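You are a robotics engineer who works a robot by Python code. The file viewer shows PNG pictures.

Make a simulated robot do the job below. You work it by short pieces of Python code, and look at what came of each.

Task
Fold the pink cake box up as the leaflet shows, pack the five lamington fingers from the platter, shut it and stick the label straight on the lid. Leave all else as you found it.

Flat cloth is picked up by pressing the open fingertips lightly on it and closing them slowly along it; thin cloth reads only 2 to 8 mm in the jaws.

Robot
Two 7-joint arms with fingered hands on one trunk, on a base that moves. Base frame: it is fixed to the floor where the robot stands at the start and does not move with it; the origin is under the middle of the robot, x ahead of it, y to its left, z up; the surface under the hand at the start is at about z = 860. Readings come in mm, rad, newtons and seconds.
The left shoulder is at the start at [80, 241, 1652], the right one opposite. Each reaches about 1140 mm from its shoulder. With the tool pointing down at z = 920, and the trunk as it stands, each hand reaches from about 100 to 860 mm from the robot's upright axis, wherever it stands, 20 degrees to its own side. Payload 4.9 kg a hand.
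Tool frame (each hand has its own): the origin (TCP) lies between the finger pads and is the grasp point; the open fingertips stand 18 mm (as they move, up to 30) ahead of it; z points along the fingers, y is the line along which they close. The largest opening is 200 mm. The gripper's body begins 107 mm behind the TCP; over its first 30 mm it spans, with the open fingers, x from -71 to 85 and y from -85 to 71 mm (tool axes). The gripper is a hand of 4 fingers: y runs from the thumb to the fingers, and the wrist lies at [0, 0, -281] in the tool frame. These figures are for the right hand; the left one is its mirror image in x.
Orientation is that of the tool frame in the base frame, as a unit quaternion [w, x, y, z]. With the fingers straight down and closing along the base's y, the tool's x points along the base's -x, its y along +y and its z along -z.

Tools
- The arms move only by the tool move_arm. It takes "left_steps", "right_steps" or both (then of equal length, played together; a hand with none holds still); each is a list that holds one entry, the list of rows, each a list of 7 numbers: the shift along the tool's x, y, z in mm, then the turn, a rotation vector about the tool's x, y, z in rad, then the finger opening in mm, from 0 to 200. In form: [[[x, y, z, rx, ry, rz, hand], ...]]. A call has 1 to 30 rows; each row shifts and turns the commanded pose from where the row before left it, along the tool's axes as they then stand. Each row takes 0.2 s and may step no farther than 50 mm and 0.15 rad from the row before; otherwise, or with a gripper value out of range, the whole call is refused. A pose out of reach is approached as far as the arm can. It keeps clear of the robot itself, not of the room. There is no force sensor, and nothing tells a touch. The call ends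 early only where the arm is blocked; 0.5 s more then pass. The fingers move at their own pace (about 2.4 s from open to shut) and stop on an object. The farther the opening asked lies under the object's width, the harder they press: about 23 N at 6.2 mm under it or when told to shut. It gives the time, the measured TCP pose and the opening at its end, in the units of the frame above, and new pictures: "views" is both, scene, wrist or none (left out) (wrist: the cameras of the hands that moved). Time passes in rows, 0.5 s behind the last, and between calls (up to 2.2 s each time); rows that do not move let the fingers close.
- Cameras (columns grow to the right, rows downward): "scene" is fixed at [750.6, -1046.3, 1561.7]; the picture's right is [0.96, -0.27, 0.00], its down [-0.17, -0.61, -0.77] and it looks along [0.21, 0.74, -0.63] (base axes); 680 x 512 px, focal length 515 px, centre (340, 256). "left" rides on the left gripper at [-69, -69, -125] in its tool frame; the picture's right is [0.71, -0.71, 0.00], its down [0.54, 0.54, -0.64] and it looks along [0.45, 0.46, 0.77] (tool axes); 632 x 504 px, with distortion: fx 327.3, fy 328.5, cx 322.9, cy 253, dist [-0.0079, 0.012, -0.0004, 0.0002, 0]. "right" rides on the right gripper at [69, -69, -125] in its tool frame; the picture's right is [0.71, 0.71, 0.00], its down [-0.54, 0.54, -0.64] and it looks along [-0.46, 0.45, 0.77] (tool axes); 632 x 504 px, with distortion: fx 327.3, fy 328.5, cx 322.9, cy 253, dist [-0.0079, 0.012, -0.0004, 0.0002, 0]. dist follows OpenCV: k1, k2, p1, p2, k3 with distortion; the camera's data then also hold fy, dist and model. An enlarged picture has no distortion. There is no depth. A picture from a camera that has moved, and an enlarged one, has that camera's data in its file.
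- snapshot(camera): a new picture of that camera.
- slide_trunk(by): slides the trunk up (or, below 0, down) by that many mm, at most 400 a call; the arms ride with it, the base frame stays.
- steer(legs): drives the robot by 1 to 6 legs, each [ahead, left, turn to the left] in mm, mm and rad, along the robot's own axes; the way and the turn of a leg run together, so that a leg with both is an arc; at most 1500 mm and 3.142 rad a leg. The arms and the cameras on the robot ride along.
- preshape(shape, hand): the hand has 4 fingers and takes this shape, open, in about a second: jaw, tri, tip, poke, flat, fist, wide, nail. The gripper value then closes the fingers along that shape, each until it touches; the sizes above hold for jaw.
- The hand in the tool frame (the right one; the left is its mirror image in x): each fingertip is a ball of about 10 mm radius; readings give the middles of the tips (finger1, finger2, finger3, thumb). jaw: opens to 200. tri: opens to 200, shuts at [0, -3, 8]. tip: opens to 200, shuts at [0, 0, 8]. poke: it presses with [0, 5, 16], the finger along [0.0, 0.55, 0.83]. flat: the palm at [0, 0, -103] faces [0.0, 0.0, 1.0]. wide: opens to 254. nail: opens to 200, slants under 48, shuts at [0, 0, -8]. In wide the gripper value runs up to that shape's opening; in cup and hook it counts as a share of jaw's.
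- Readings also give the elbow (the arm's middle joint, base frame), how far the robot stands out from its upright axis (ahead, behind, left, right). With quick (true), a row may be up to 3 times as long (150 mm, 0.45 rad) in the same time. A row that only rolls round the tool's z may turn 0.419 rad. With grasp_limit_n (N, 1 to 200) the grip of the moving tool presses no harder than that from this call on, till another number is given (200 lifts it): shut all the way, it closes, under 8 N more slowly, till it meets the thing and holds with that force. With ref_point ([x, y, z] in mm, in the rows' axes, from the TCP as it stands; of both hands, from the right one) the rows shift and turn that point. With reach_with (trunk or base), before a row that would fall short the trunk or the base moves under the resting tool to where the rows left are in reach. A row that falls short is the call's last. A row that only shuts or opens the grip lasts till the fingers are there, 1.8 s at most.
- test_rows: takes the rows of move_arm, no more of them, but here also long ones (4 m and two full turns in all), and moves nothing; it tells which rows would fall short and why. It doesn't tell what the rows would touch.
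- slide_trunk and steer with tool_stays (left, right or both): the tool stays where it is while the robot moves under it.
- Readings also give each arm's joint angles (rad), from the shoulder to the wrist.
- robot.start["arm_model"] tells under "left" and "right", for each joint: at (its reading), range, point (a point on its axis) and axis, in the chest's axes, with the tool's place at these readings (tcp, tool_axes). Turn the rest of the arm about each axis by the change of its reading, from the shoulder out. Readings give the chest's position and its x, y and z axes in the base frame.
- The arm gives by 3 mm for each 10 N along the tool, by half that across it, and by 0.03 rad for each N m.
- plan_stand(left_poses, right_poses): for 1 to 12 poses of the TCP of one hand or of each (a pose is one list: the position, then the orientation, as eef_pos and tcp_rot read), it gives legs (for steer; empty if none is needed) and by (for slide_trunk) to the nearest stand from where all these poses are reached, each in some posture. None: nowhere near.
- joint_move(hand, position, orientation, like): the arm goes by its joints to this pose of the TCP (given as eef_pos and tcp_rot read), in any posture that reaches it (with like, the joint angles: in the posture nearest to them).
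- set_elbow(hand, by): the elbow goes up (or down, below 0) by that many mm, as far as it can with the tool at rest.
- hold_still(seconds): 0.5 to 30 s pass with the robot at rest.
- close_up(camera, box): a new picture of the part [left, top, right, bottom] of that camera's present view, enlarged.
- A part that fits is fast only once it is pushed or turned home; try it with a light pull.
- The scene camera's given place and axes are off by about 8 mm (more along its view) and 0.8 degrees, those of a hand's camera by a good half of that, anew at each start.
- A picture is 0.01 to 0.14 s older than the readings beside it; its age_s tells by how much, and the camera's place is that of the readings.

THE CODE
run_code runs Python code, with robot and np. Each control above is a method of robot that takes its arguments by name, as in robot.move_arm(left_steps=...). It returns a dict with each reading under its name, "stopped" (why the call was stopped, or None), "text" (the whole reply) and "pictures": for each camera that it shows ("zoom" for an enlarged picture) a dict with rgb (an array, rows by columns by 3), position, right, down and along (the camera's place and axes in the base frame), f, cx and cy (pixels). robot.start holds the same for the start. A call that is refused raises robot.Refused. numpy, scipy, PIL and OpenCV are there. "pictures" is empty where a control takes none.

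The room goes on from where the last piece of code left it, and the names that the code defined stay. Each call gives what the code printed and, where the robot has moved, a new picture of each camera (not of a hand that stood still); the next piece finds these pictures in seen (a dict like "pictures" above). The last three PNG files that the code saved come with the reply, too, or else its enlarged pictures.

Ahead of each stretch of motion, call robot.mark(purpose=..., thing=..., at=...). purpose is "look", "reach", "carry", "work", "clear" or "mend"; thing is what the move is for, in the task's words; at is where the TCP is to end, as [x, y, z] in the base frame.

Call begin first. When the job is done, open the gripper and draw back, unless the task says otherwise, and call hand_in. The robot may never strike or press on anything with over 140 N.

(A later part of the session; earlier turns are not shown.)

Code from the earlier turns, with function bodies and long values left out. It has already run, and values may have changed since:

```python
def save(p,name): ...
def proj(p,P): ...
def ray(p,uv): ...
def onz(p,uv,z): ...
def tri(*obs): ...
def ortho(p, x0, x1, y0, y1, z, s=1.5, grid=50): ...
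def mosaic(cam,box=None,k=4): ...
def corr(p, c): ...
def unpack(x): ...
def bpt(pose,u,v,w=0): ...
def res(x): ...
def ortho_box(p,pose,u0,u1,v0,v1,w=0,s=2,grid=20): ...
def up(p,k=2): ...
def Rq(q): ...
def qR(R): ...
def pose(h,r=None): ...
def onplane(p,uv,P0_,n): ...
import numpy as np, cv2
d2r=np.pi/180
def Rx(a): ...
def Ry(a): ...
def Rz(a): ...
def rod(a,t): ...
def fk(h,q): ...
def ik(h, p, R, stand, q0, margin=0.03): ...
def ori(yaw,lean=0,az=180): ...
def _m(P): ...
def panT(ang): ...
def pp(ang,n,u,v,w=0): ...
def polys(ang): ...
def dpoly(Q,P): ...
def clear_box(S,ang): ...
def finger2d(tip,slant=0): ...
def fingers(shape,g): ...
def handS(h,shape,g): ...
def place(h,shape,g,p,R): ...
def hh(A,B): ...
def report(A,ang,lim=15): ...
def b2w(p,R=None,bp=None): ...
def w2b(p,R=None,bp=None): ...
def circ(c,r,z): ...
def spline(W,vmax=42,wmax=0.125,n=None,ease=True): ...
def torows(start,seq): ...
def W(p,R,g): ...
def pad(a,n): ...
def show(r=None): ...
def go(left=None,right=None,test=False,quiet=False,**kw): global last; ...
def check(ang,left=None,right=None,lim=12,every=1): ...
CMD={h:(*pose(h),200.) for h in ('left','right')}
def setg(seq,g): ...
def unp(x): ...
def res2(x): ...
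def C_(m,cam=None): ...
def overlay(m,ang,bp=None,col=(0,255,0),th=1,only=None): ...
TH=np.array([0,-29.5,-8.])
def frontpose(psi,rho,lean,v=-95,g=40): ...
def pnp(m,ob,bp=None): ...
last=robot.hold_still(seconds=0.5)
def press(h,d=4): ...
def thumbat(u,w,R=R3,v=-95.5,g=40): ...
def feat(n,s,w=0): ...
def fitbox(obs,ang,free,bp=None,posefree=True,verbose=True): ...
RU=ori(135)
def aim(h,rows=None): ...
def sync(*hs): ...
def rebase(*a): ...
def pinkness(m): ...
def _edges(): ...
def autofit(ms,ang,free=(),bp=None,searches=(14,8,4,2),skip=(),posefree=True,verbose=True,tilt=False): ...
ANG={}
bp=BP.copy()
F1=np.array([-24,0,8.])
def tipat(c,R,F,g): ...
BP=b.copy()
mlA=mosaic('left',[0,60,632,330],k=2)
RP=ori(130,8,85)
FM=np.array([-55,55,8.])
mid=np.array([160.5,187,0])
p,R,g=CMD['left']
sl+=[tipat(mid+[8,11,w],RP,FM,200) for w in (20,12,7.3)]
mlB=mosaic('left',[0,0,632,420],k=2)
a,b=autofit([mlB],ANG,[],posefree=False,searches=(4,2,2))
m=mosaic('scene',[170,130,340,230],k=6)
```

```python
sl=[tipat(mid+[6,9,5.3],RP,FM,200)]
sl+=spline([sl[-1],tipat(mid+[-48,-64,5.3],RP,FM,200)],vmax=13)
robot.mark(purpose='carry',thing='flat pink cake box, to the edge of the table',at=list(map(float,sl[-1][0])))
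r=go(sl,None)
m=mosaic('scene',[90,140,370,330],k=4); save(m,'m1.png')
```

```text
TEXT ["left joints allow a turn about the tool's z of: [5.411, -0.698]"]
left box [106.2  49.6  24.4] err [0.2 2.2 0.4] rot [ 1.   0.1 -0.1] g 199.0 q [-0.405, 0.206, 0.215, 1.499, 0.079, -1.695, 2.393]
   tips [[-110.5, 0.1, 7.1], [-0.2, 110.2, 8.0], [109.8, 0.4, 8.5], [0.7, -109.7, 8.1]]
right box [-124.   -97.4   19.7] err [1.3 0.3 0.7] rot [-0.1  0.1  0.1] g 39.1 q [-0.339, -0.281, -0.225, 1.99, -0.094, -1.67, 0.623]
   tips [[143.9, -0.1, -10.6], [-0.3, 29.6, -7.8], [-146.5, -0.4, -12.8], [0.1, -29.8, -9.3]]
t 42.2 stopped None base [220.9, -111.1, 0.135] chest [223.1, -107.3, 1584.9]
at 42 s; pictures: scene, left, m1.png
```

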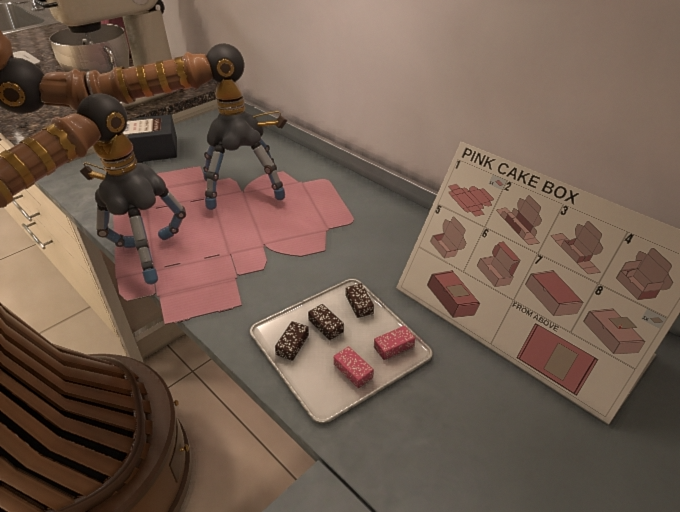

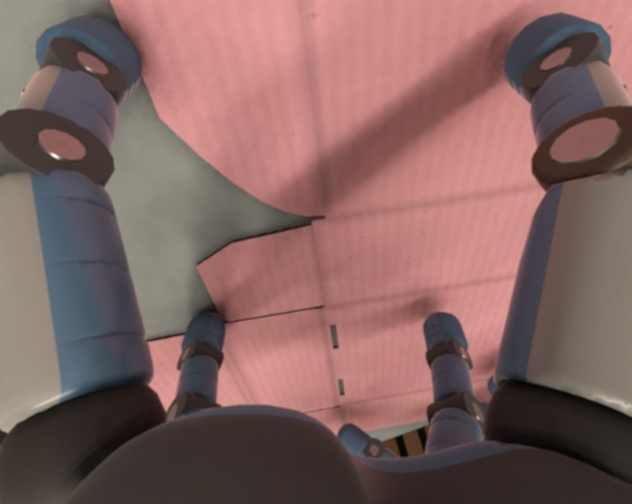

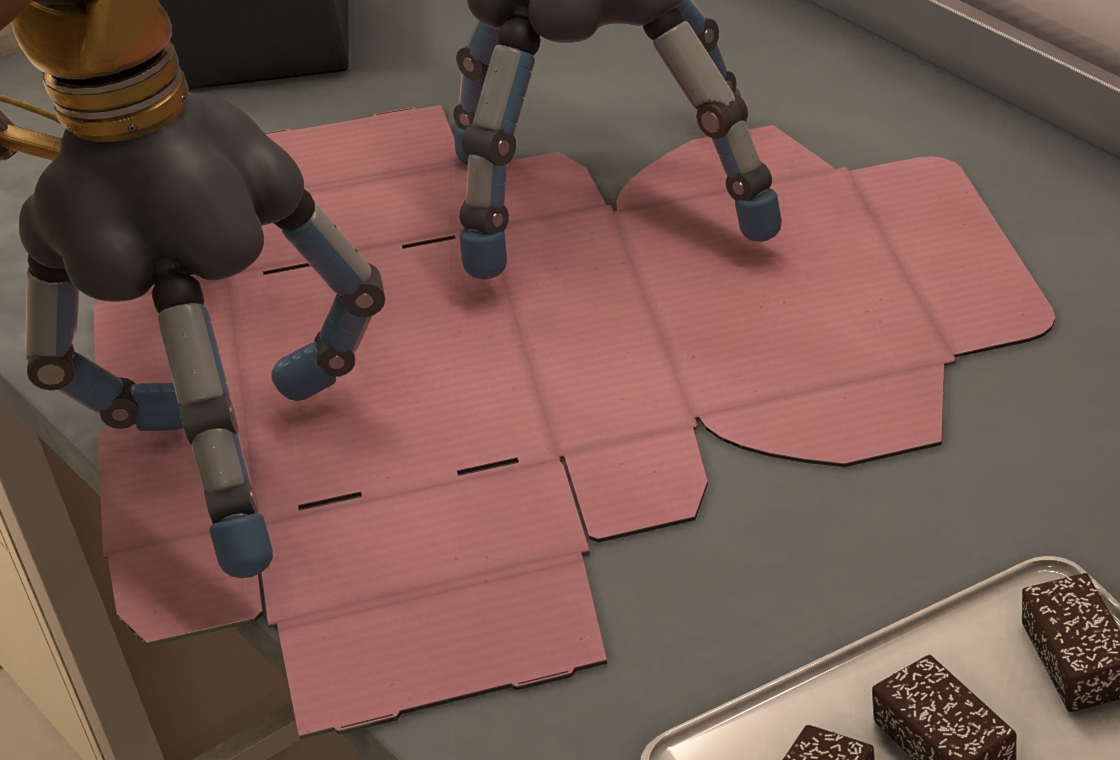

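```python
bp=BP.copy(); bp[:2]=b2w([-48,-64,0])[:2]
a,b=autofit([m],ANG,[],bp=bp); BP=b.copy(); overlay(m,ANG).save('m1.png')
NE=np.array([0.875,0.484,0]); EDGE=392
def overhang(u,v): return EDGE-b2w([u,v,0])@NE
print([ (x,round(overhang(*x),1)) for x in [(-151,-115),(-151,-100),(-146,-162),(-70,-272),(-76,-118)]])
print('R now',w2b(CMD['right'][0]),'L now',w2b(CMD['left'][0]))
RH=ori(0,20,180)
def thumbat(c,R,g=40): return W(np.array(c,float)-R@TH,R,g)
sr=spline([CMD['right'],thumbat((-120,-60,34),ori(0,8,180)),thumbat((-165,-100,26),ori(0,16,180)),thumbat((-174,-104,4),RH),thumbat((-166,-104,-12),RH),thumbat((-147,-104,-13),RH)],vmax=24)
p,R,g=CMD['left']
sl=[(p+[2,3,12],R,120)]
sl+=setg(spline([sl[-1],W((140,85,48),ori(133,3,85),28),W((115,45,34),RU,28)],n=len(sr)-3),28)+[W((115,45,24),RU,28),W((115,45,17.5),RU,28)]
check({},sl,sr,lim=6); go(sl,sr,test=True)
for x in sr[-5:]: print(w2b(x[0]+x[1]@TH), round(EDGE-(x[0]+x[1]@TH)@NE,1))
st=(221,-111,7.75,1584)
q,e,el=ik('right',*sr[-1][:2],st,np.array(last['right_joint angles'])); print(q,e,el,'wrist',sr[-1][0]-281*sr[-1][1][:,2])
```

```text
shift [-0.2  0.3  0.8] pose [662.4 -62.3] 4.24 {} n [203] rms 0.43 camerr [[0. 0. 0.]]
[((-151, -115), np.float64(27.8)), ((-151, -100), np.float64(21.5)), ((-146, -162), np.float64(42.9)), ((-70, -272), np.float64(19.8)), ((-76, -118), np.float64(-39.1))]
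R now [-77.6 -32.8  19. ] L now [155.7 108.8  24. ]
5 hh (176.3, 'f3_0', 'f2_1') L {} R {'table': (3.6, 'f4_2')}
6 hh (170.2, 'f3_0', 'f2_1') L {} R {'F': (-3.7, 'tip1'), 'eFR': (5.6, 'tip2'), 'table': (-19.5, 'f4_2')}
7 hh (159.4, 'f3_0', 'f2_1') L {'B': (5.5, 'tip1')} R {'F': (-8.5, 'tip1'), 'eFR': (2.2, 'tip2'), 'table': (-24.3, 'f4_2')}
8 hh (150.7, 'f3_0', 'f2_1') L {'B': (-1.0, 'tip1'), 'table': (1.0, 'tip1')} R {'base': (2.8, 'f2_2'), 'F': (-8.7, 'tip1'), 'eFR': (2.0, 'tip2'), 'table': (-24.5, 'f4_2')}
every row is in reach
left fingertips at the last pose, as now bent (base frame): [[845.0, 74.0, 871.0], [690.0, 63.0, 871.0], [701.0, -92.0, 871.0], [857.0, -81.0, 871.0]]
right fingertips at the last pose, as now bent (base frame): [[539.0, -32.0, 862.0], [579.0, -173.0, 869.0], [560.0, -321.0, 864.0], [523.0, -177.0, 849.0]]
[-161.3  -97.8   27.3] 29.9
[-172.  -103.2   14.3] 41.9
[-170.2 -104.    -8. ] 40.6
[-157.5 -104.   -12.8] 29.1
[-147. -104.  -13.] 19.6
[-0.4 -0.6 -0.2  2.1 -0.3 -1.2  0.7] 0.0035724751751760883 [ 146.3 -445.  1189.7] wrist [ 458.  -181.8 1115.5]
at 42 s; pictures: scene, m1.png
```

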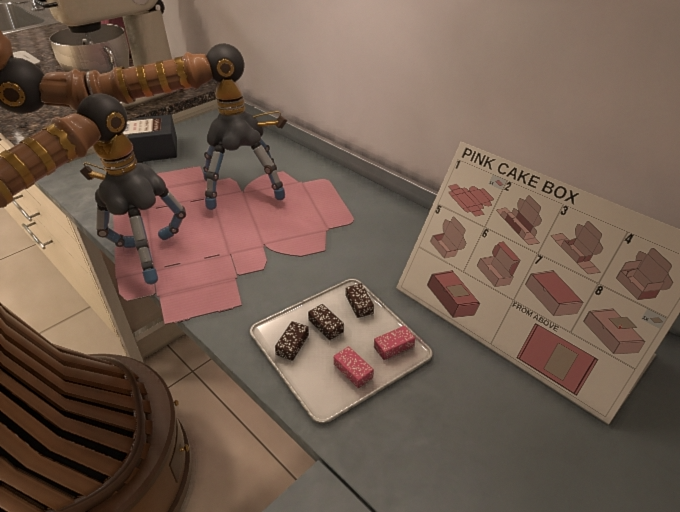

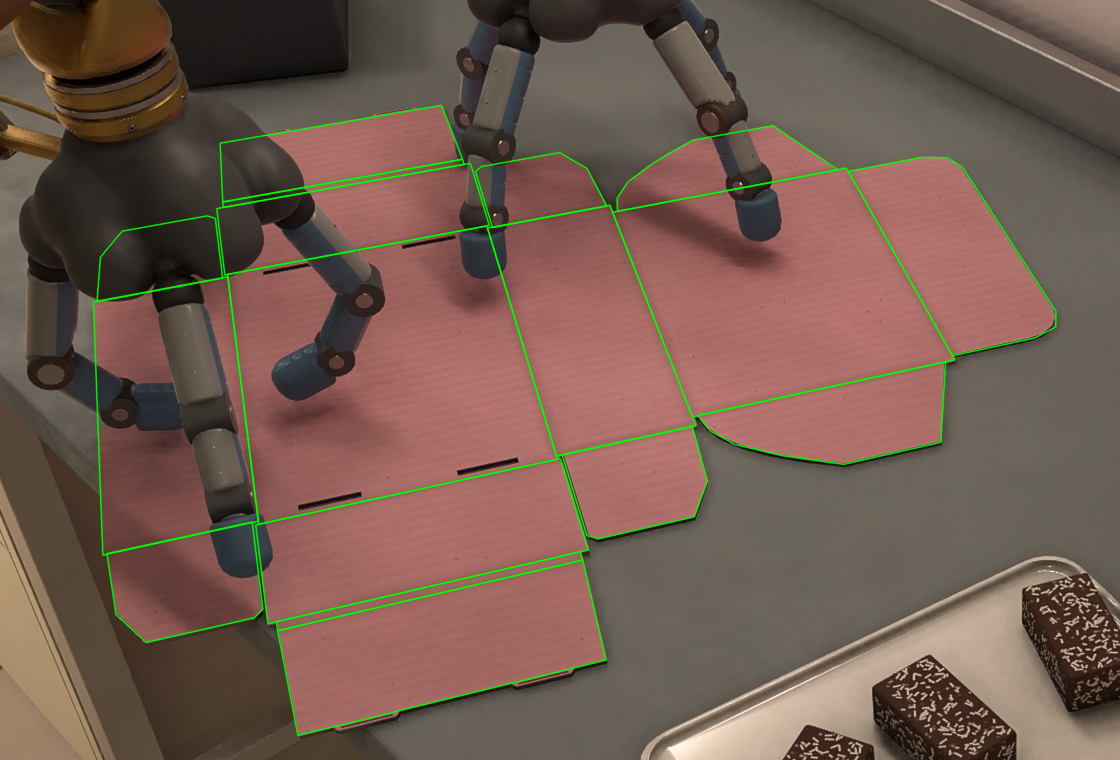

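```python
RH=ori(0,29,203)
sr=spline([CMD['right'],thumbat((-125,-62,32),ori(0,10,190)),thumbat((-166,-100,22),ori(0,22,203)),thumbat((-172,-104,2),RH),thumbat((-165,-104,-11),RH)],vmax=26)
sr+=[thumbat((-156,-104,-12),RH),thumbat((-149,-104,-12),RH),thumbat((-145,-104,-11),RH)]
p,R,g=CMD['left']
sl=[(p+[2,3,12],R,120)]
sl+=setg(spline([sl[-1],W((140,85,50),ori(133,3,85),28),W((115,45,36),RU,28)],n=len(sr)-3),28)+[W((115,45,25),RU,28),W((115,45,17.5),RU,28)]
check({},sl,sr,lim=6); go(sl,sr,test=True)
robot.mark(purpose='reach',thing='overhanging front edge of the pink cake box',at=list(map(float,sr[-1][0])))
r=go(sl,sr)
m=mosaic('scene',[70,140,370,330],k=4); a,b=autofit([m],ANG,['F']); overlay(m,a,b).save('m1.png')
```

```text
4 hh (210.1, 'f3_0', 'f2_1') L {} R {'table': (0.2, 'tip3')}
5 hh (204.8, 'f3_0', 'f2_1') L {} R {'table': (-19.8, 'tip3')}
6 hh (187.7, 'f3_0', 'f2_1') L {} R {'F': (5.1, 'tip2'), 'table': (-29.4, 'tip3')}
7 hh (173.6, 'f3_0', 'f2_1') L {} R {'F': (0.9, 'tip4'), 'eFR': (5.6, 'tip4'), 'table': (-30.4, 'tip3')}
8 hh (167.3, 'f3_0', 'f2_1') L {} R {'F': (-0.3, 'tip4'), 'eFR': (4.0, 'tip4'), 'table': (-30.4, 'tip3')}
9 hh (163.9, 'f3_0', 'f2_1') L {'B': (-1.0, 'tip1'), 'table': (1.0, 'tip1')} R {'F': (-1.3, 'tip4'), 'eFR': (3.3, 'tip4'), 'table': (-29.4, 'tip3')}
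every row is in reach
left fingertips at the last pose, as now bent (base frame): [[845.0, 74.0, 871.0], [690.0, 63.0, 871.0], [701.0, -92.0, 871.0], [856.0, -81.0, 871.0]]
right fingertips at the last pose, as now bent (base frame): [[534.0, -37.0, 894.0], [579.0, -176.0, 878.0], [567.0, -320.0, 841.0], [525.0, -177.0, 851.0]]
TEXT ["left joints allow a turn about the tool's z of: [5.76, -0.349]", "right joints allow a turn about the tool's z of: [1.047, -4.712]"]
left box [113.7  44.5  16.7] err [-1.3 -0.5 -0.8] rot [ 0.   0.3 -0.2] g 31.4 q [-0.541, 0.166, 0.133, 1.536, -0.019, -1.702, 2.695]
   tips [[-8.1, -2.0, 0.9], [-0.7, 8.6, 1.6], [8.2, -2.1, 0.0], [-0.2, -15.9, 0.9]]
right box [-115.7 -105.7   -4.9] err [-0.5 -1.9 -0. ] rot [-0.1  0.4  0.1] g 39.6 q [-0.4, -0.712, -0.077, 2.103, -0.131, -0.897, 0.564]
   tips [[143.9, -0.1, -10.6], [-0.3, 29.6, -7.8], [-146.5, -0.4, -12.8], [0.1, -29.8, -9.3]]
t 45.4 stopped None base [220.9, -111.2, 0.135] chest [221.9, -107.9, 1583.2]
shift [-1.2 -1.5 -0.2] pose [661.2 -63.8] 4.08 {'F': (-0.1, 0.4)} n [219] rms 0.42 camerr [[0. 0. 0.]]
at 45 s; pictures: scene, right, left, m1.png
```

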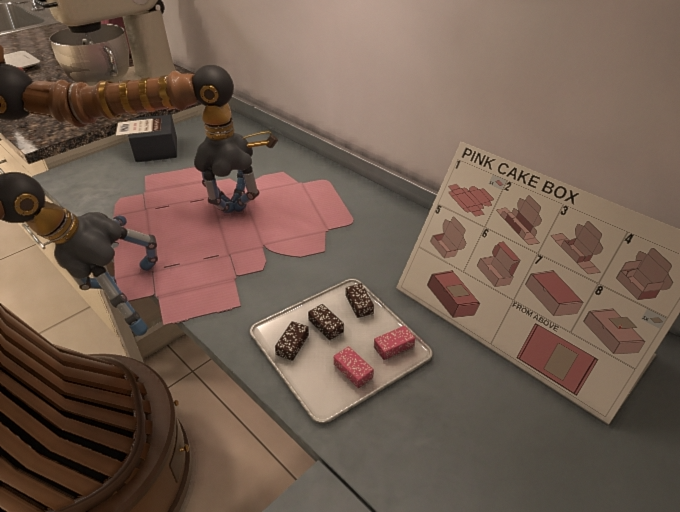

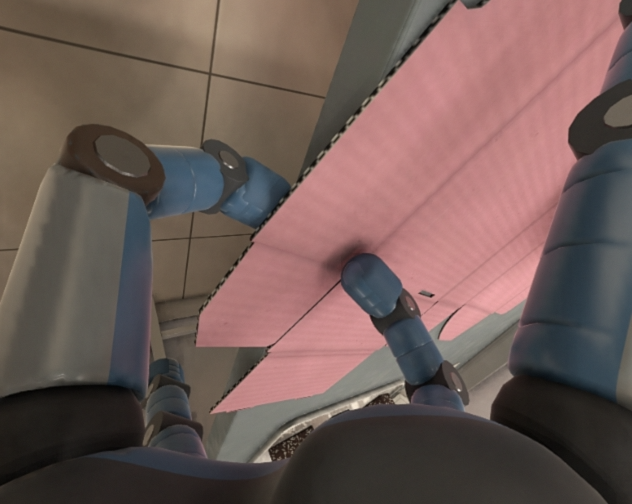

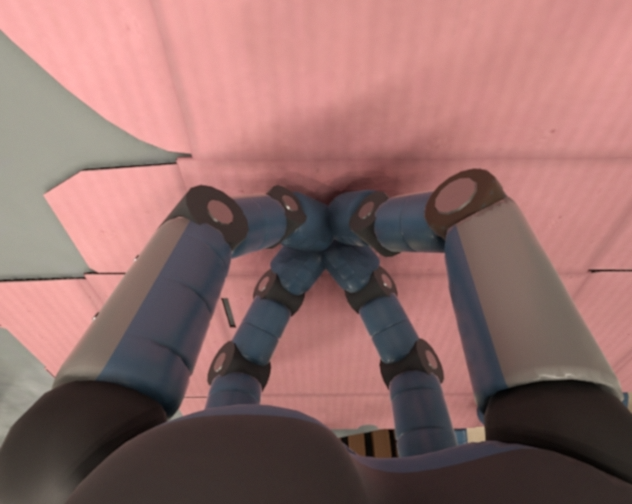

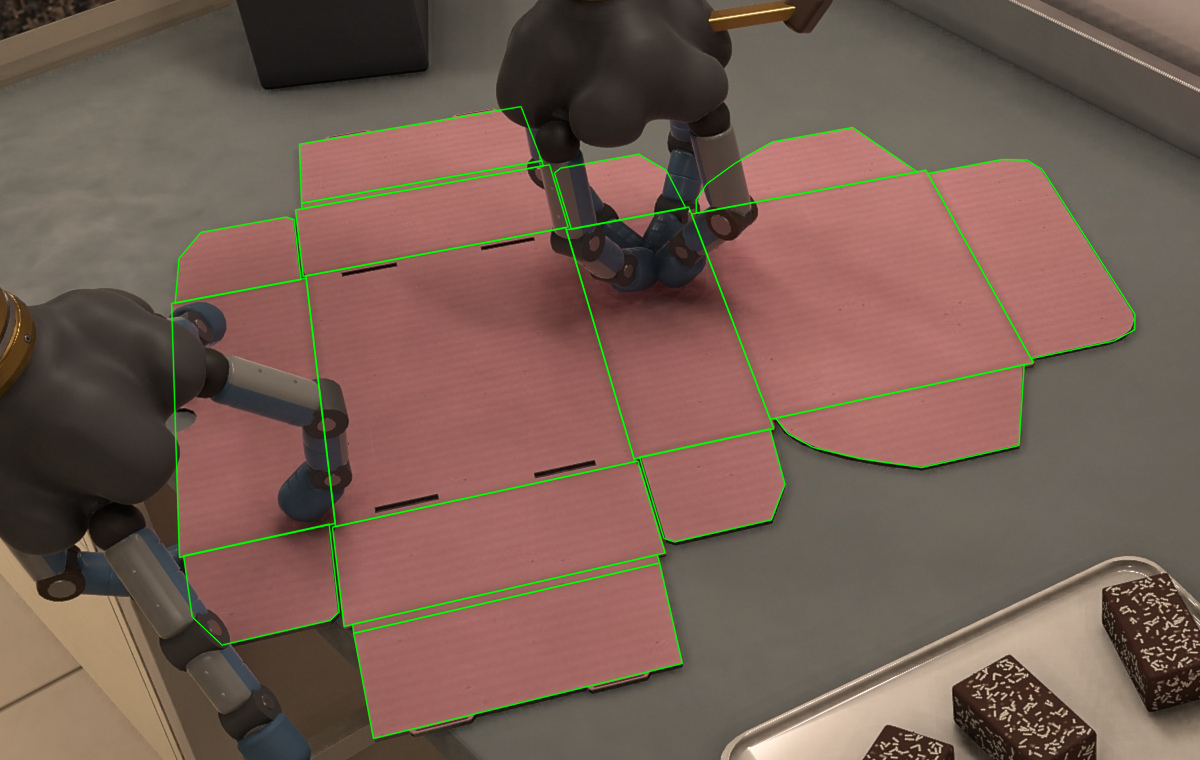

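```python
BP=b.copy()
def invpose(psi,rho,lean,az,v=-104):
    return thumbat((76.1-rho*np.cos(psi*d2r),v,-1+rho*np.sin(psi*d2r)),ori(0,lean,az))
print(w2b(CMD['right'][0]+CMD['right'][1]@TH))
p,R,g=CMD['left']
sl=[(p-[0,0,4],R,g),(p-[0,0,7],R,g)]
sr=[CMD['right'],CMD['right']]+spline([CMD['right'],invpose(0.5,219,28,203),invpose(5,215,24,198),invpose(15,213,17,190),invpose(28,213,11,180),invpose(42,213,6,180),invpose(56,213,2,180)],vmax=22)
go(sl,sr,test=True)
robot.mark(purpose='work',thing='back crease of the pink cake box',at=list(map(float,sr[-1][0])))
r=go(sl,sr)
m=mosaic('scene',[90,60,370,330],k=4); save(m,'m1.png')
```

```text
[-143.4 -103.   -11. ]
every row is in reach
left fingertips at the last pose, as now bent (base frame): [[780.0, -4.0, 872.0], [766.0, -3.0, 871.0], [770.0, -16.0, 872.0], [785.0, -20.0, 871.0]]
right fingertips at the last pose, as now bent (base frame): [[645.0, -26.0, 1042.0], [685.0, -167.0, 1040.0], [665.0, -315.0, 1043.0], [625.0, -171.0, 1037.0]]
TEXT ["left joints allow a turn about the tool's z of: [5.76, -0.349]", "right joints allow a turn about the tool's z of: [2.094, -4.014]"]
left box [117.3  44.7  21.4] err [ 1.2 -1.9 10.9] rot [ 0.   0.3 -0.2] g 27.9 q [-0.541, 0.171, 0.133, 1.539, -0.019, -1.71, 2.697]
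   tips [[-24.5, -0.2, 9.1], [-0.3, 24.6, 7.5], [24.9, 0.2, 9.4], [0.9, -22.7, 7.6]]
right box [ -14.  -105.4  168.9] err [-0.7 -1.5  0.3] rot [ 0.3  0.1 -0.3] g 39.6 q [-1.682, -0.393, 1.086, 2.257, 0.36, -2.011, 0.869]
   tips [[143.9, -0.1, -10.6], [-0.8, 30.5, -6.3], [-146.5, -0.4, -12.8], [0.2, -29.3, -8.1]]
t 51.1 stopped None base [220.9, -111.1, 0.135] chest [221.7, -108.4, 1583.3]
at 51 s; pictures: scene, right, left, m1.png
```

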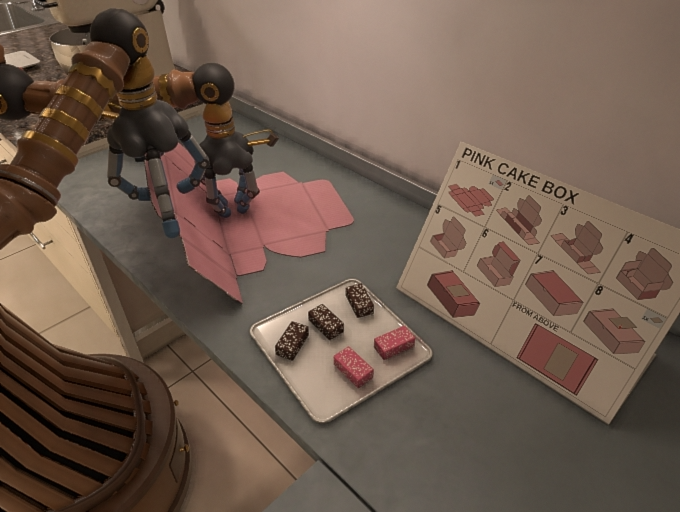

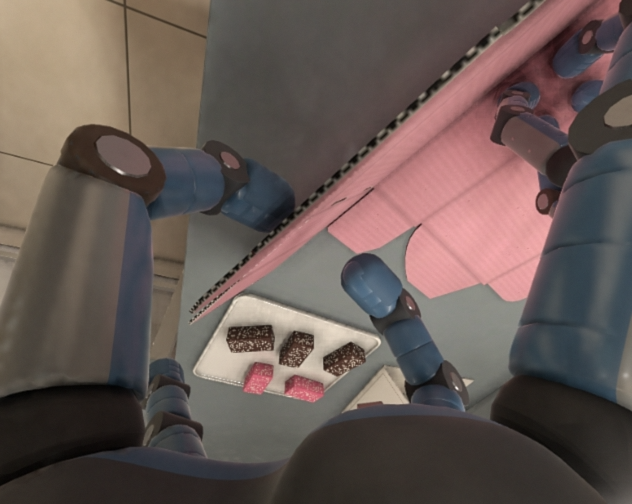

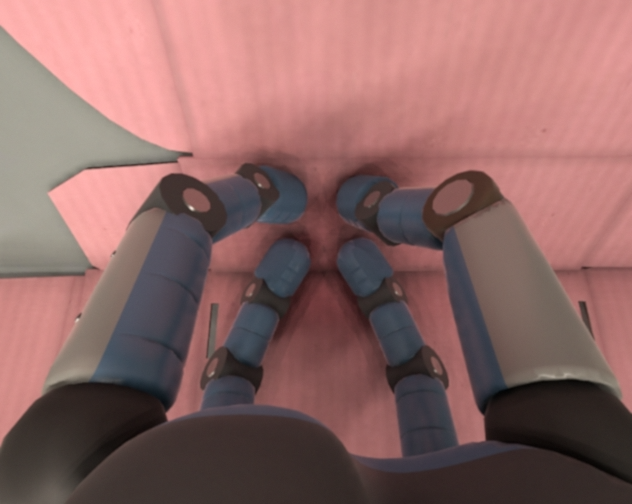

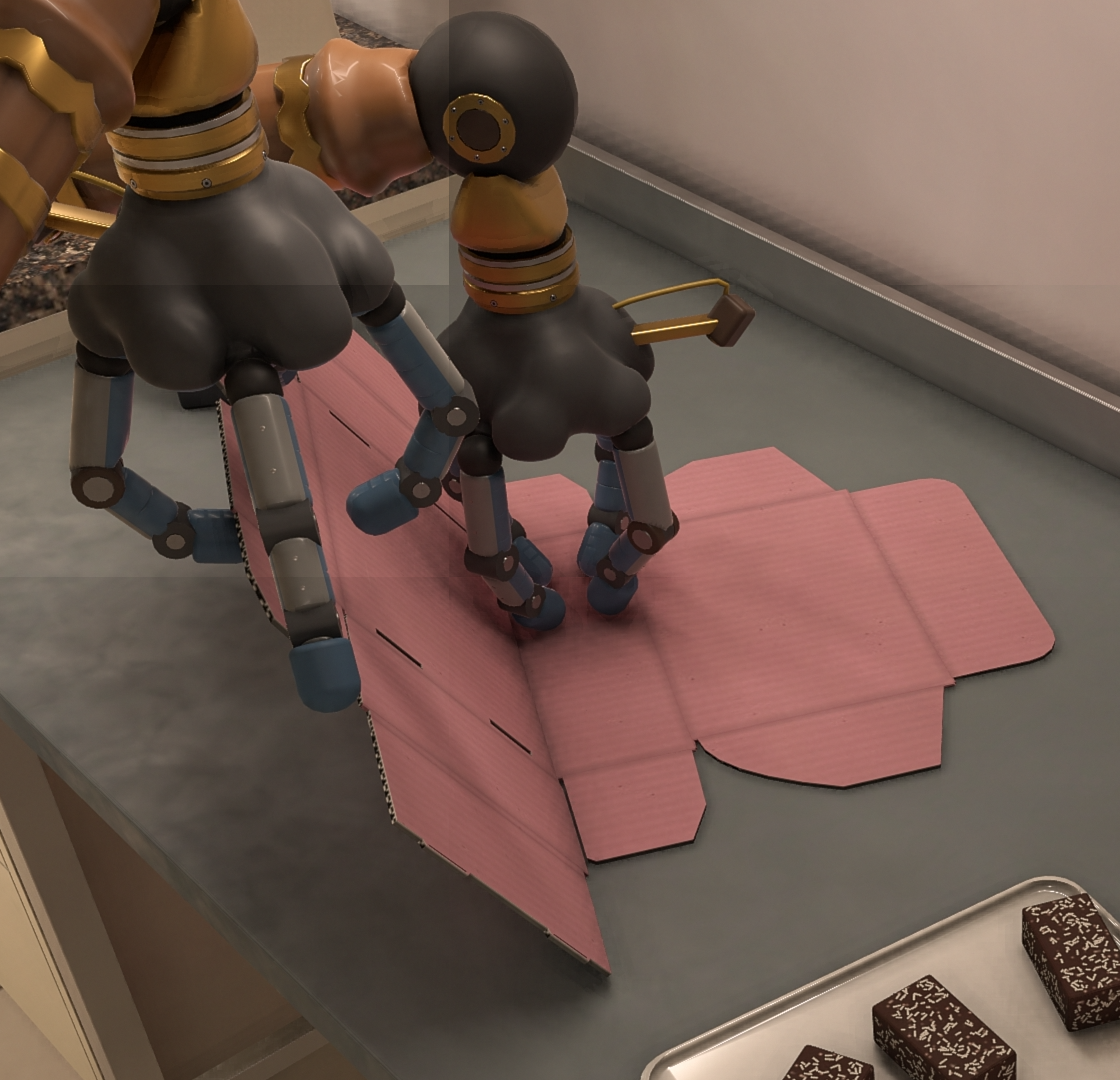

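```python
mr=mosaic('right',[170,0,560,340],k=3); save(mr,'m2.png')
_panT=panT
def panT(ang):
    T=_panT(ang)
    if ang.get('root'):
        R0_,t0=T[ang['root']]; T={n:(R0_.T@R,R0_.T@(t-t0)) for n,(R,t) in T.items()}
    if ang.get('roll') or ang.get('pitch') or ang.get('lift'):
        Q=Rx(ang.get('roll',0))@Ry(ang.get('pitch',0)); T={n:(Q@R,Q@t+[0,0,ang.get('lift',0)]) for n,(R,t) in T.items()}
    return T
a,b=fitbox([(m,[('inF',-1,(610,973)),('inN',-1,(398,823)),('s1n',-1,(377,630)),('s1f',-1,(420,664)),('s2n',-1,(491,721)),('s2f',-1,(529,751)),('lidF',-1,(955,683)),('lidF',1,(847,490)),('fl1',-1,(941,765)),('be2',-1,(695,840)),('s1n',1,(330,411))])],{'root':'B','B':58},['B','oR'])
a,b=autofit([m,mr],a,['B','F','oR','eFR'],bp=b,searches=(8,4,2)); overlay(m,a,b).save('m1.png'); overlay(mr,a,b).save('m2.png')
print(last['right_elbow'])
```

```text
shift [1.  0.6 0. ] pose [662.2 -63.2] 4.1 {'B': (np.float64(57.0), np.float64(0.3)), 'oR': (np.float64(-0.0), np.float64(0.3))} rms 0.53 max 1.3 cam err [[-0.  0.  0.]]
shift [-0.5 -0.7  0.1] pose [661.7 -63.9] 4.21 {'B': (57.0, 0.1), 'F': (4.5, 0.4), 'oR': (0.3, 0.2), 'eFR': (-0.2, 0.6)} n [200, 56] rms 0.37 camerr [[-0.  -0.  -0. ]
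 [-0.9  0.4  0.7]]
[405.4, -475.9, 1164.1]
at 51 s; pictures: m1.png, m2.png
```

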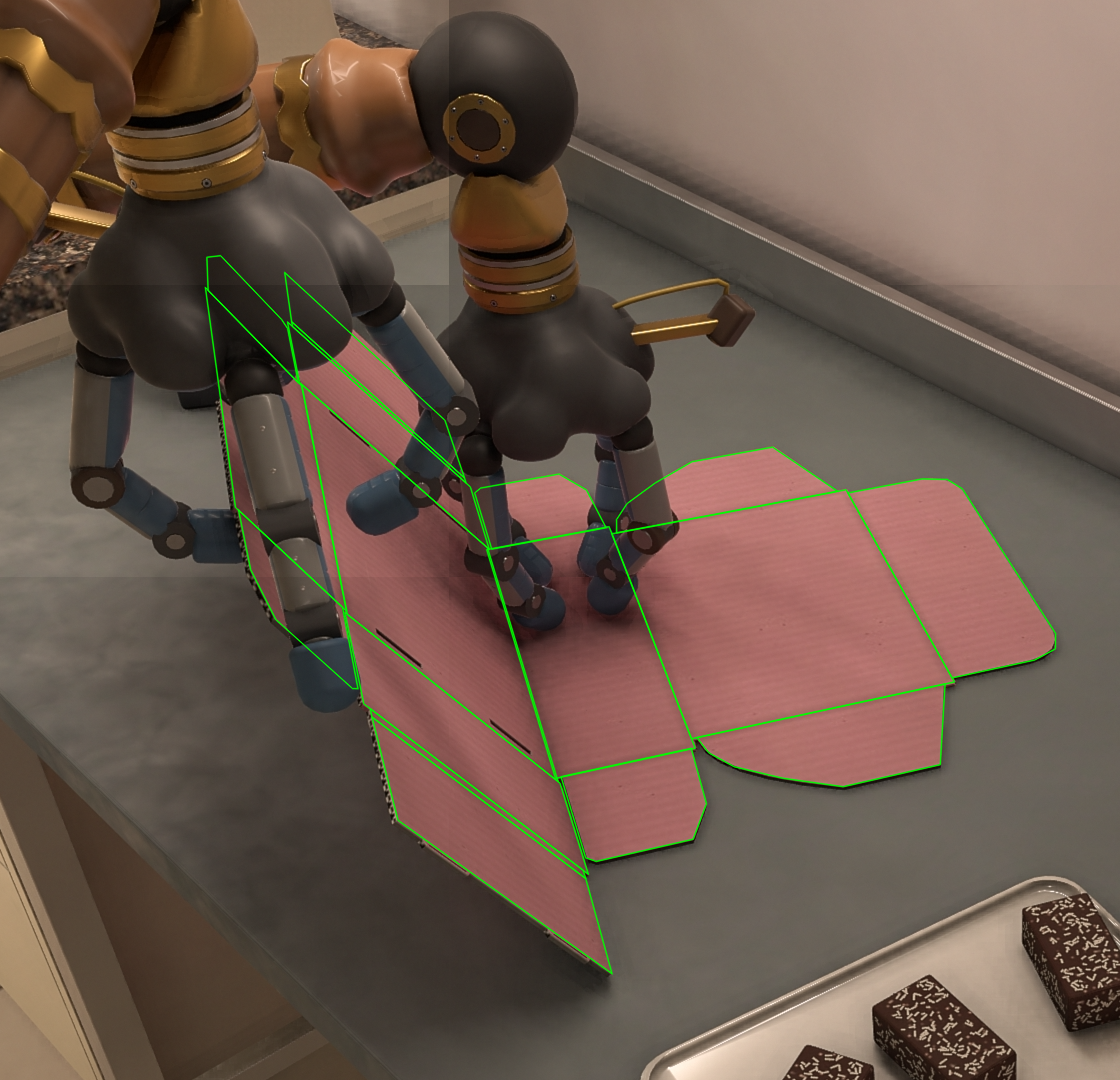

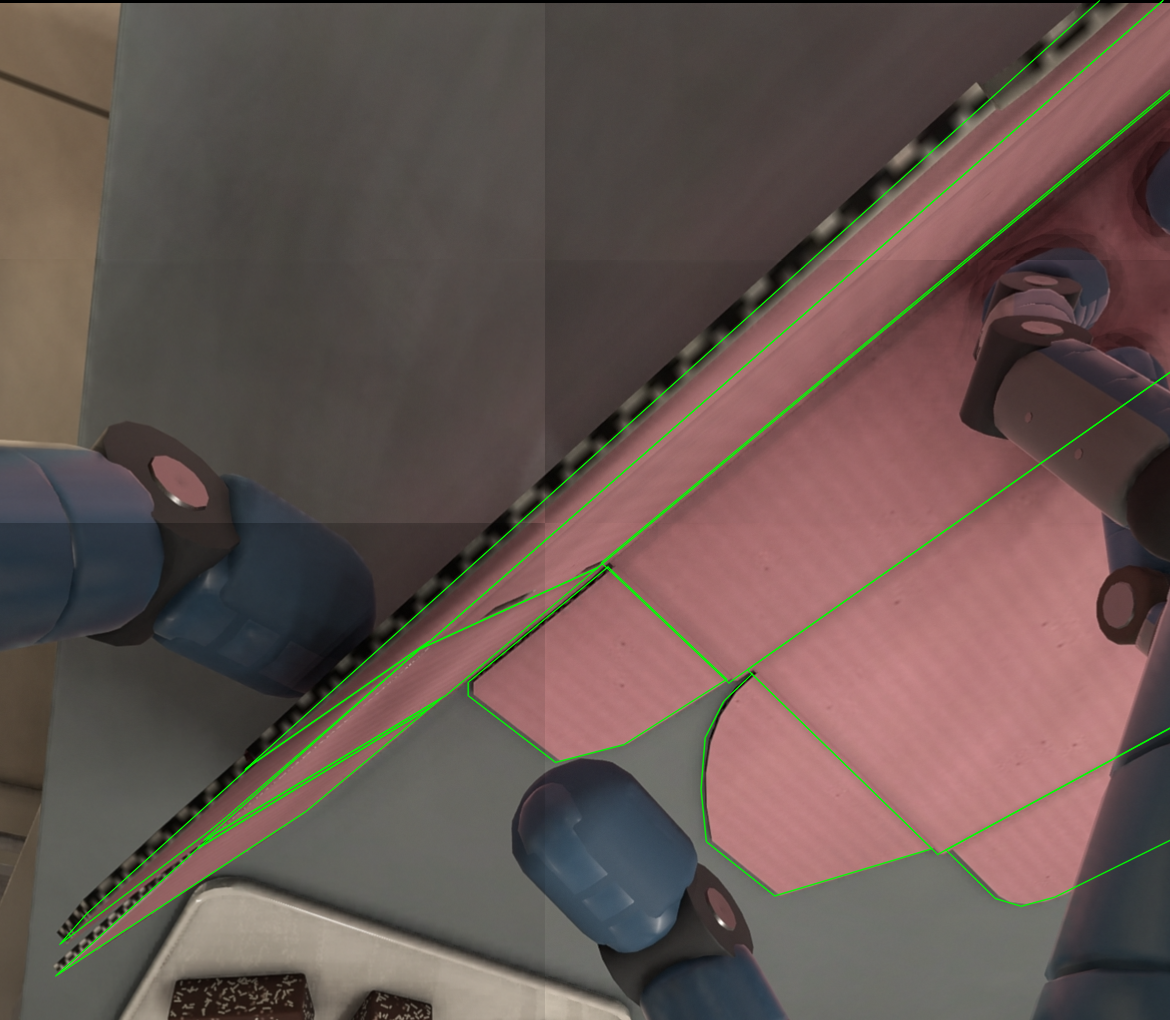

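```python
BP=b.copy()
_panT2=panT
def panT(ang):
    T=_panT2(ang)
    if ang.get('inv'):
        Q=Ry(ang['inv']); c=np.array([76.1,0,-1]); T={n:(Q@R,Q@(t-c)+c) for n,(R,t) in T.items()}
    return T
for yaw,lean,az,u,v in [(130,42,85,-5,92),(135,48,90,-5,95),(135,48,90,-12,95),(140,50,95,-5,95),(135,52,90,-10,95)]:
    R=ori(yaw,lean,az); A=place('left','jaw',20,np.array([u,v,28]),R)
    print((yaw,lean,az,u,v),report(A,{'F':106,'B':106,'lid':10,'tuck':3},14))
RL=ori(135,48,90); HL=np.array([-10,95,0.])
p,R,g=CMD['left']
sl=[(p+[0,0,4],R,g),(p+[0,0,8],R,g),(p+[0,0,22],R,g)]
sl+=spline([sl[-1],W((108,60,75),ori(135,8,90),20),W((70,90,105),ori(135,28,90),20),W((10,98,75),ori(135,45,90),20),W(HL+[0,0,52],RL,20)],n=12)
sr=spline([CMD['right'],invpose(42,214,3,180),invpose(28,214,5,180),invpose(15,214,7,180),invpose(3.7,213,8,180)],n=15)
angs=[]
for x in sr:
    c=w2b(x[0]+x[1]@TH); psi=np.degrees(np.arctan2(c[2]+1,76.1-c[0]))
    phi=min(psi+8,max(psi+2,43)) if psi>20 else psi*1.2
    angs.append({'B':max(43,phi),'inv':phi})
check(angs,sl,sr,lim=14); go(sl,sr,test=True)
```

```text
(130, 42, 85, -5, 92) {'base': (2.1, 'tip2'), 'F': (7.8, 'f3_1'), 'lid': (-8.2, 'f4_0'), 'eBL': (4.5, 'f1_0'), 'eFL': (9.4, 'f2_0'), 'flL': (-24.3, 'body'), 'oL': (12.0, 'f2_2'), 'table': (4.1, 'tip2')}
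(135, 48, 90, -5, 95) {'base': (1.6, 'tip1'), 'F': (6.8, 'f3_1'), 'lid': (1.2, 'f4_0'), 'eBL': (12.7, 'f1_0'), 'eFL': (2.8, 'f2_0'), 'flL': (-22.3, 'palm'), 'oL': (10.6, 'f1_2'), 'table': (3.6, 'tip1')}
(135, 48, 90, -12, 95) {'base': (1.6, 'tip1'), 'F': (1.6, 'f3_1'), 'lid': (6.8, 'f4_0'), 'eFL': (-4.1, 'f2_0'), 'flL': (-25.4, 'palm'), 'oL': (10.6, 'f1_2'), 'table': (3.6, 'tip1')}
(140, 50, 95, -5, 95) {'base': (1.5, 'tip1'), 'F': (5.7, 'f3_1'), 'lid': (6.1, 'f4_0'), 'eFL': (-4.5, 'f2_0'), 'flL': (-22.7, 'palm'), 'oL': (9.9, 'f1_2'), 'table': (3.5, 'tip1')}
(135, 52, 90, -10, 95) {'base': (1.4, 'tip1'), 'F': (2.3, 'f3_1'), 'lid': (8.0, 'f4_0'), 'eFL': (-1.2, 'f2_0'), 'flL': (-22.0, 'palm'), 'oL': (10.4, 'f1_2'), 'table': (3.4, 'tip1')}
0 hh (68.5, 'palm', 'tip1') L {'base': (12.4, 'tip2'), 'B': (-4.0, 'tip1'), 'lid': (8.4, 'tip4'), 'table': (-2.0, 'tip1')} R {'F': (-3.6, 'tip4'), 'eFR': (1.9, 'tip4')}
1 hh (75.1, 'palm', 'tip1') L {'base': (13.9, 'tip2'), 'B': (0.0, 'tip2'), 'lid': (10.3, 'tip4'), 'table': (2.0, 'tip1')} R {'F': (-3.6, 'tip4'), 'eFR': (1.8, 'tip4')}
2 hh (83.2, 'palm', 'f1_2') L {} R {'F': (-3.6, 'tip4'), 'eFR': (1.8, 'tip4')}
3 hh (93.9, 'palm', 'f1_2') L {} R {'F': (-3.7, 'tip4'), 'eFR': (1.7, 'tip4')}
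4 hh (106.1, 'palm', 'f1_1') L {} R {'F': (0.1, 'tip1'), 'eFR': (5.7, 'tip4')}
5 hh (113.3, 'f3_0', 'f1_2') L {} R {'base': (13.6, 'tip2'), 'F': (-11.7, 'f1_2'), 'eFR': (7.6, 'tip2')}
6 hh (118.2, 'f3_1', 'f1_2') L {} R {'base': (9.2, 'tip2'), 'F': (-11.4, 'f1_2'), 'eFR': (4.3, 'tip2'), 'oR': (12.3, 'tip2')}
7 hh (123.1, 'f3_1', 'f1_2') L {} R {'base': (5.9, 'tip2'), 'F': (-11.1, 'f1_2'), 'eFR': (2.6, 'tip2'), 'oR': (9.6, 'tip2')}
8 hh (128.2, 'f3_1', 'f1_2') L {} R {'base': (2.7, 'f2_2'), 'F': (-11.8, 'f1_2'), 'eFR': (1.0, 'tip2'), 'oR': (7.3, 'tip2')}
9 hh (131.3, 'f3_1', 'f1_2') L {} R {'base': (-1.0, 'f2_2'), 'F': (-12.7, 'f1_2'), 'eFR': (-0.2, 'tip2'), 'oR': (4.8, 'f2_2')}
10 hh (123.4, 'tip3', 'f1_2') L {} R {'base': (5.0, 'tip2'), 'F': (-6.1, 'tip1'), 'eFR': (4.5, 'f4_2'), 'oR': (9.4, 'tip2')}
11 hh (111.7, 'tip3', 'f1_2') L {} R {'base': (3.1, 'tip2'), 'F': (-5.0, 'tip1'), 'eFR': (1.8, 'f4_2'), 'oR': (8.0, 'tip2')}
12 hh (99.3, 'tip3', 'f1_2') L {} R {'base': (1.2, 'tip2'), 'F': (-6.2, 'f4_2'), 'eFR': (-0.4, 'f4_2'), 'oR': (6.9, 'tip2')}
13 hh (86.5, 'tip3', 'f1_2') L {} R {'base': (-0.3, 'tip2'), 'F': (-9.2, 'f4_2'), 'eFR': (-1.7, 'f4_2'), 'oR': (6.0, 'tip2'), 'table': (10.6, 'f4_2')}
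14 hh (77.8, 'tip3', 'tip1') L {} R {'base': (-1.1, 'tip2'), 'F': (-10.9, 'f4_2'), 'eFR': (-2.1, 'f4_2'), 'oR': (5.5, 'tip2'), 'table': (4.1, 'f4_2')}
every row is in reach
left fingertips at the last pose, as now bent (base frame): [[662.0, 37.0, 894.0], [627.0, 34.0, 896.0], [628.0, 10.0, 921.0], [662.0, 15.0, 920.0]]
right fingertips at the last pose, as now bent (base frame): [[551.0, -32.0, 882.0], [592.0, -174.0, 882.0], [572.0, -322.0, 884.0], [533.0, -178.0, 875.0]]
at 51 s; pictures: scene
```

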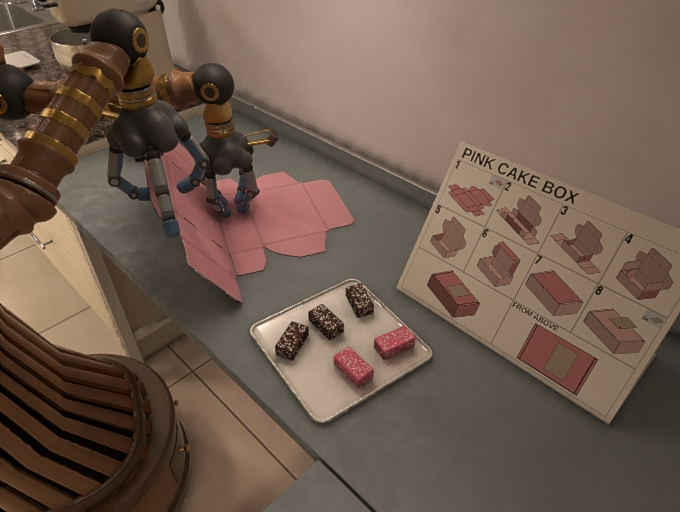

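```python
def ori2(yaw,lu,lv=0):
    # lu: body leans toward -u by lu, lv: toward -v by lv
    return Rx(lv)@Ry(-lu)@ori(yaw)
def invpose(psi,rho,lu,lv,v=-104):
    return thumbat((76.1-rho*np.cos(psi*d2r),v,-1+rho*np.sin(psi*d2r)),ori2(0,lu,lv))
RL=ori(135,45,90); HL=np.array([20,86,0.])
p,R,g=CMD['left']
sl=[(p+[0,0,5],R,g),(p+[0,0,9],R,g),(p+[0,0,22],R,g)]
sl+=spline([sl[-1],W((108,60,75),ori(135,8,90),28),W((72,88,100),ori(135,28,90),28),W((30,90,75),ori(135,43,90),28),W(HL+[0,0,50],RL,28)],n=12)
sr=spline([CMD['right'],invpose(42,214,4,4),invpose(28,214,6,6),invpose(15,214,9,6),invpose(4.2,213,11,6)],n=15)
check(angs,sl,sr,lim=3)
robot.mark(purpose='work',thing='base of the pink cake box, back down so the lid rises',at=list(map(float,sr[-1][0])))
r=go(sl,sr)
m=mosaic('scene',[70,60,370,330],k=4); save(m,'m1.png')
```

```text
0 hh (68.5, 'palm', 'tip1') L {'B': (-3.0, 'tip1'), 'table': (-1.0, 'tip1')} R {'F': (-3.7, 'tip4'), 'eFR': (1.9, 'tip4')}
1 hh (75.6, 'palm', 'tip1') L {'B': (1.0, 'tip2'), 'table': (3.0, 'tip1')} R {'F': (-3.8, 'tip4'), 'eFR': (1.8, 'tip4')}
2 hh (83.6, 'palm', 'f1_2') L {} R {'F': (-3.9, 'tip4'), 'eFR': (1.6, 'tip4')}
3 hh (92.9, 'palm', 'f1_2') L {} R {'F': (-4.1, 'tip4'), 'eFR': (1.5, 'tip4')}
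4 hh (105.0, 'palm', 'f1_1') L {} R {'F': (1.4, 'tip4')}
5 hh (110.7, 'f3_0', 'f1_2') L {} R {'F': (-3.9, 'tip1')}
6 hh (114.2, 'f3_0', 'f1_2') L {} R {'F': (-5.2, 'tip1')}
7 hh (117.1, 'f3_1', 'f1_2') L {} R {'F': (-4.4, 'tip1')}
8 hh (120.7, 'f3_1', 'f1_2') L {} R {'F': (-4.6, 'tip1'), 'eFR': (1.9, 'tip2')}
9 hh (123.9, 'f3_1', 'f1_2') L {} R {'base': (2.1, 'tip2'), 'F': (-5.1, 'tip1'), 'eFR': (0.3, 'tip2')}
10 hh (123.6, 'f3_1', 'f1_2') L {} R {'F': (-0.7, 'tip4')}
11 hh (116.9, 'tip3', 'tip1') L {} R {'F': (-4.0, 'f4_2'), 'eFR': (0.8, 'f4_2')}
12 hh (108.2, 'tip3', 'tip1') L {} R {'F': (-7.6, 'f4_2'), 'eFR': (-1.1, 'f4_2')}
13 hh (100.4, 'tip3', 'tip1') L {} R {'F': (-10.6, 'f4_2'), 'eFR': (-2.2, 'f4_2')}
14 hh (95.2, 'tip3', 'tip1') L {} R {'F': (-12.2, 'f4_2'), 'eFR': (-2.4, 'f4_2'), 'table': (1.4, 'tip3')}
TEXT ["left joints allow a turn about the tool's z of: [5.411, -0.698]", "right joints allow a turn about the tool's z of: [2.793, -4.538]"]
left box [21.1 87.1 49.9] err [ 1.   1.2 -0.1] rot [ 0.  -0.1 -0.2] g 27.4 q [-0.321, -0.127, 0.335, 1.738, 0.827, -1.656, 2.332]
   tips [[-23.7, -1.4, 7.8], [-0.3, 24.6, 7.5], [24.8, 0.0, 8.4], [0.9, -22.7, 7.6]]
right box [-105.9 -104.3   13.7] err [ 0.  -0.5  1.4] rot [-0.1 -0.  -0.1] g 39.9 q [-1.443, -0.679, 0.45, 2.145, 0.141, -1.346, 1.166]
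   tips [[143.9, -0.1, -10.6], [0.2, 29.1, -8.1], [-146.5, -0.4, -12.8], [0.7, -29.6, -7.4]]
t 54.6 stopped None base [220.9, -111.1, 0.135] chest [221.8, -108.4, 1582.5]
at 55 s; pictures: scene, right, left, m1.png
```

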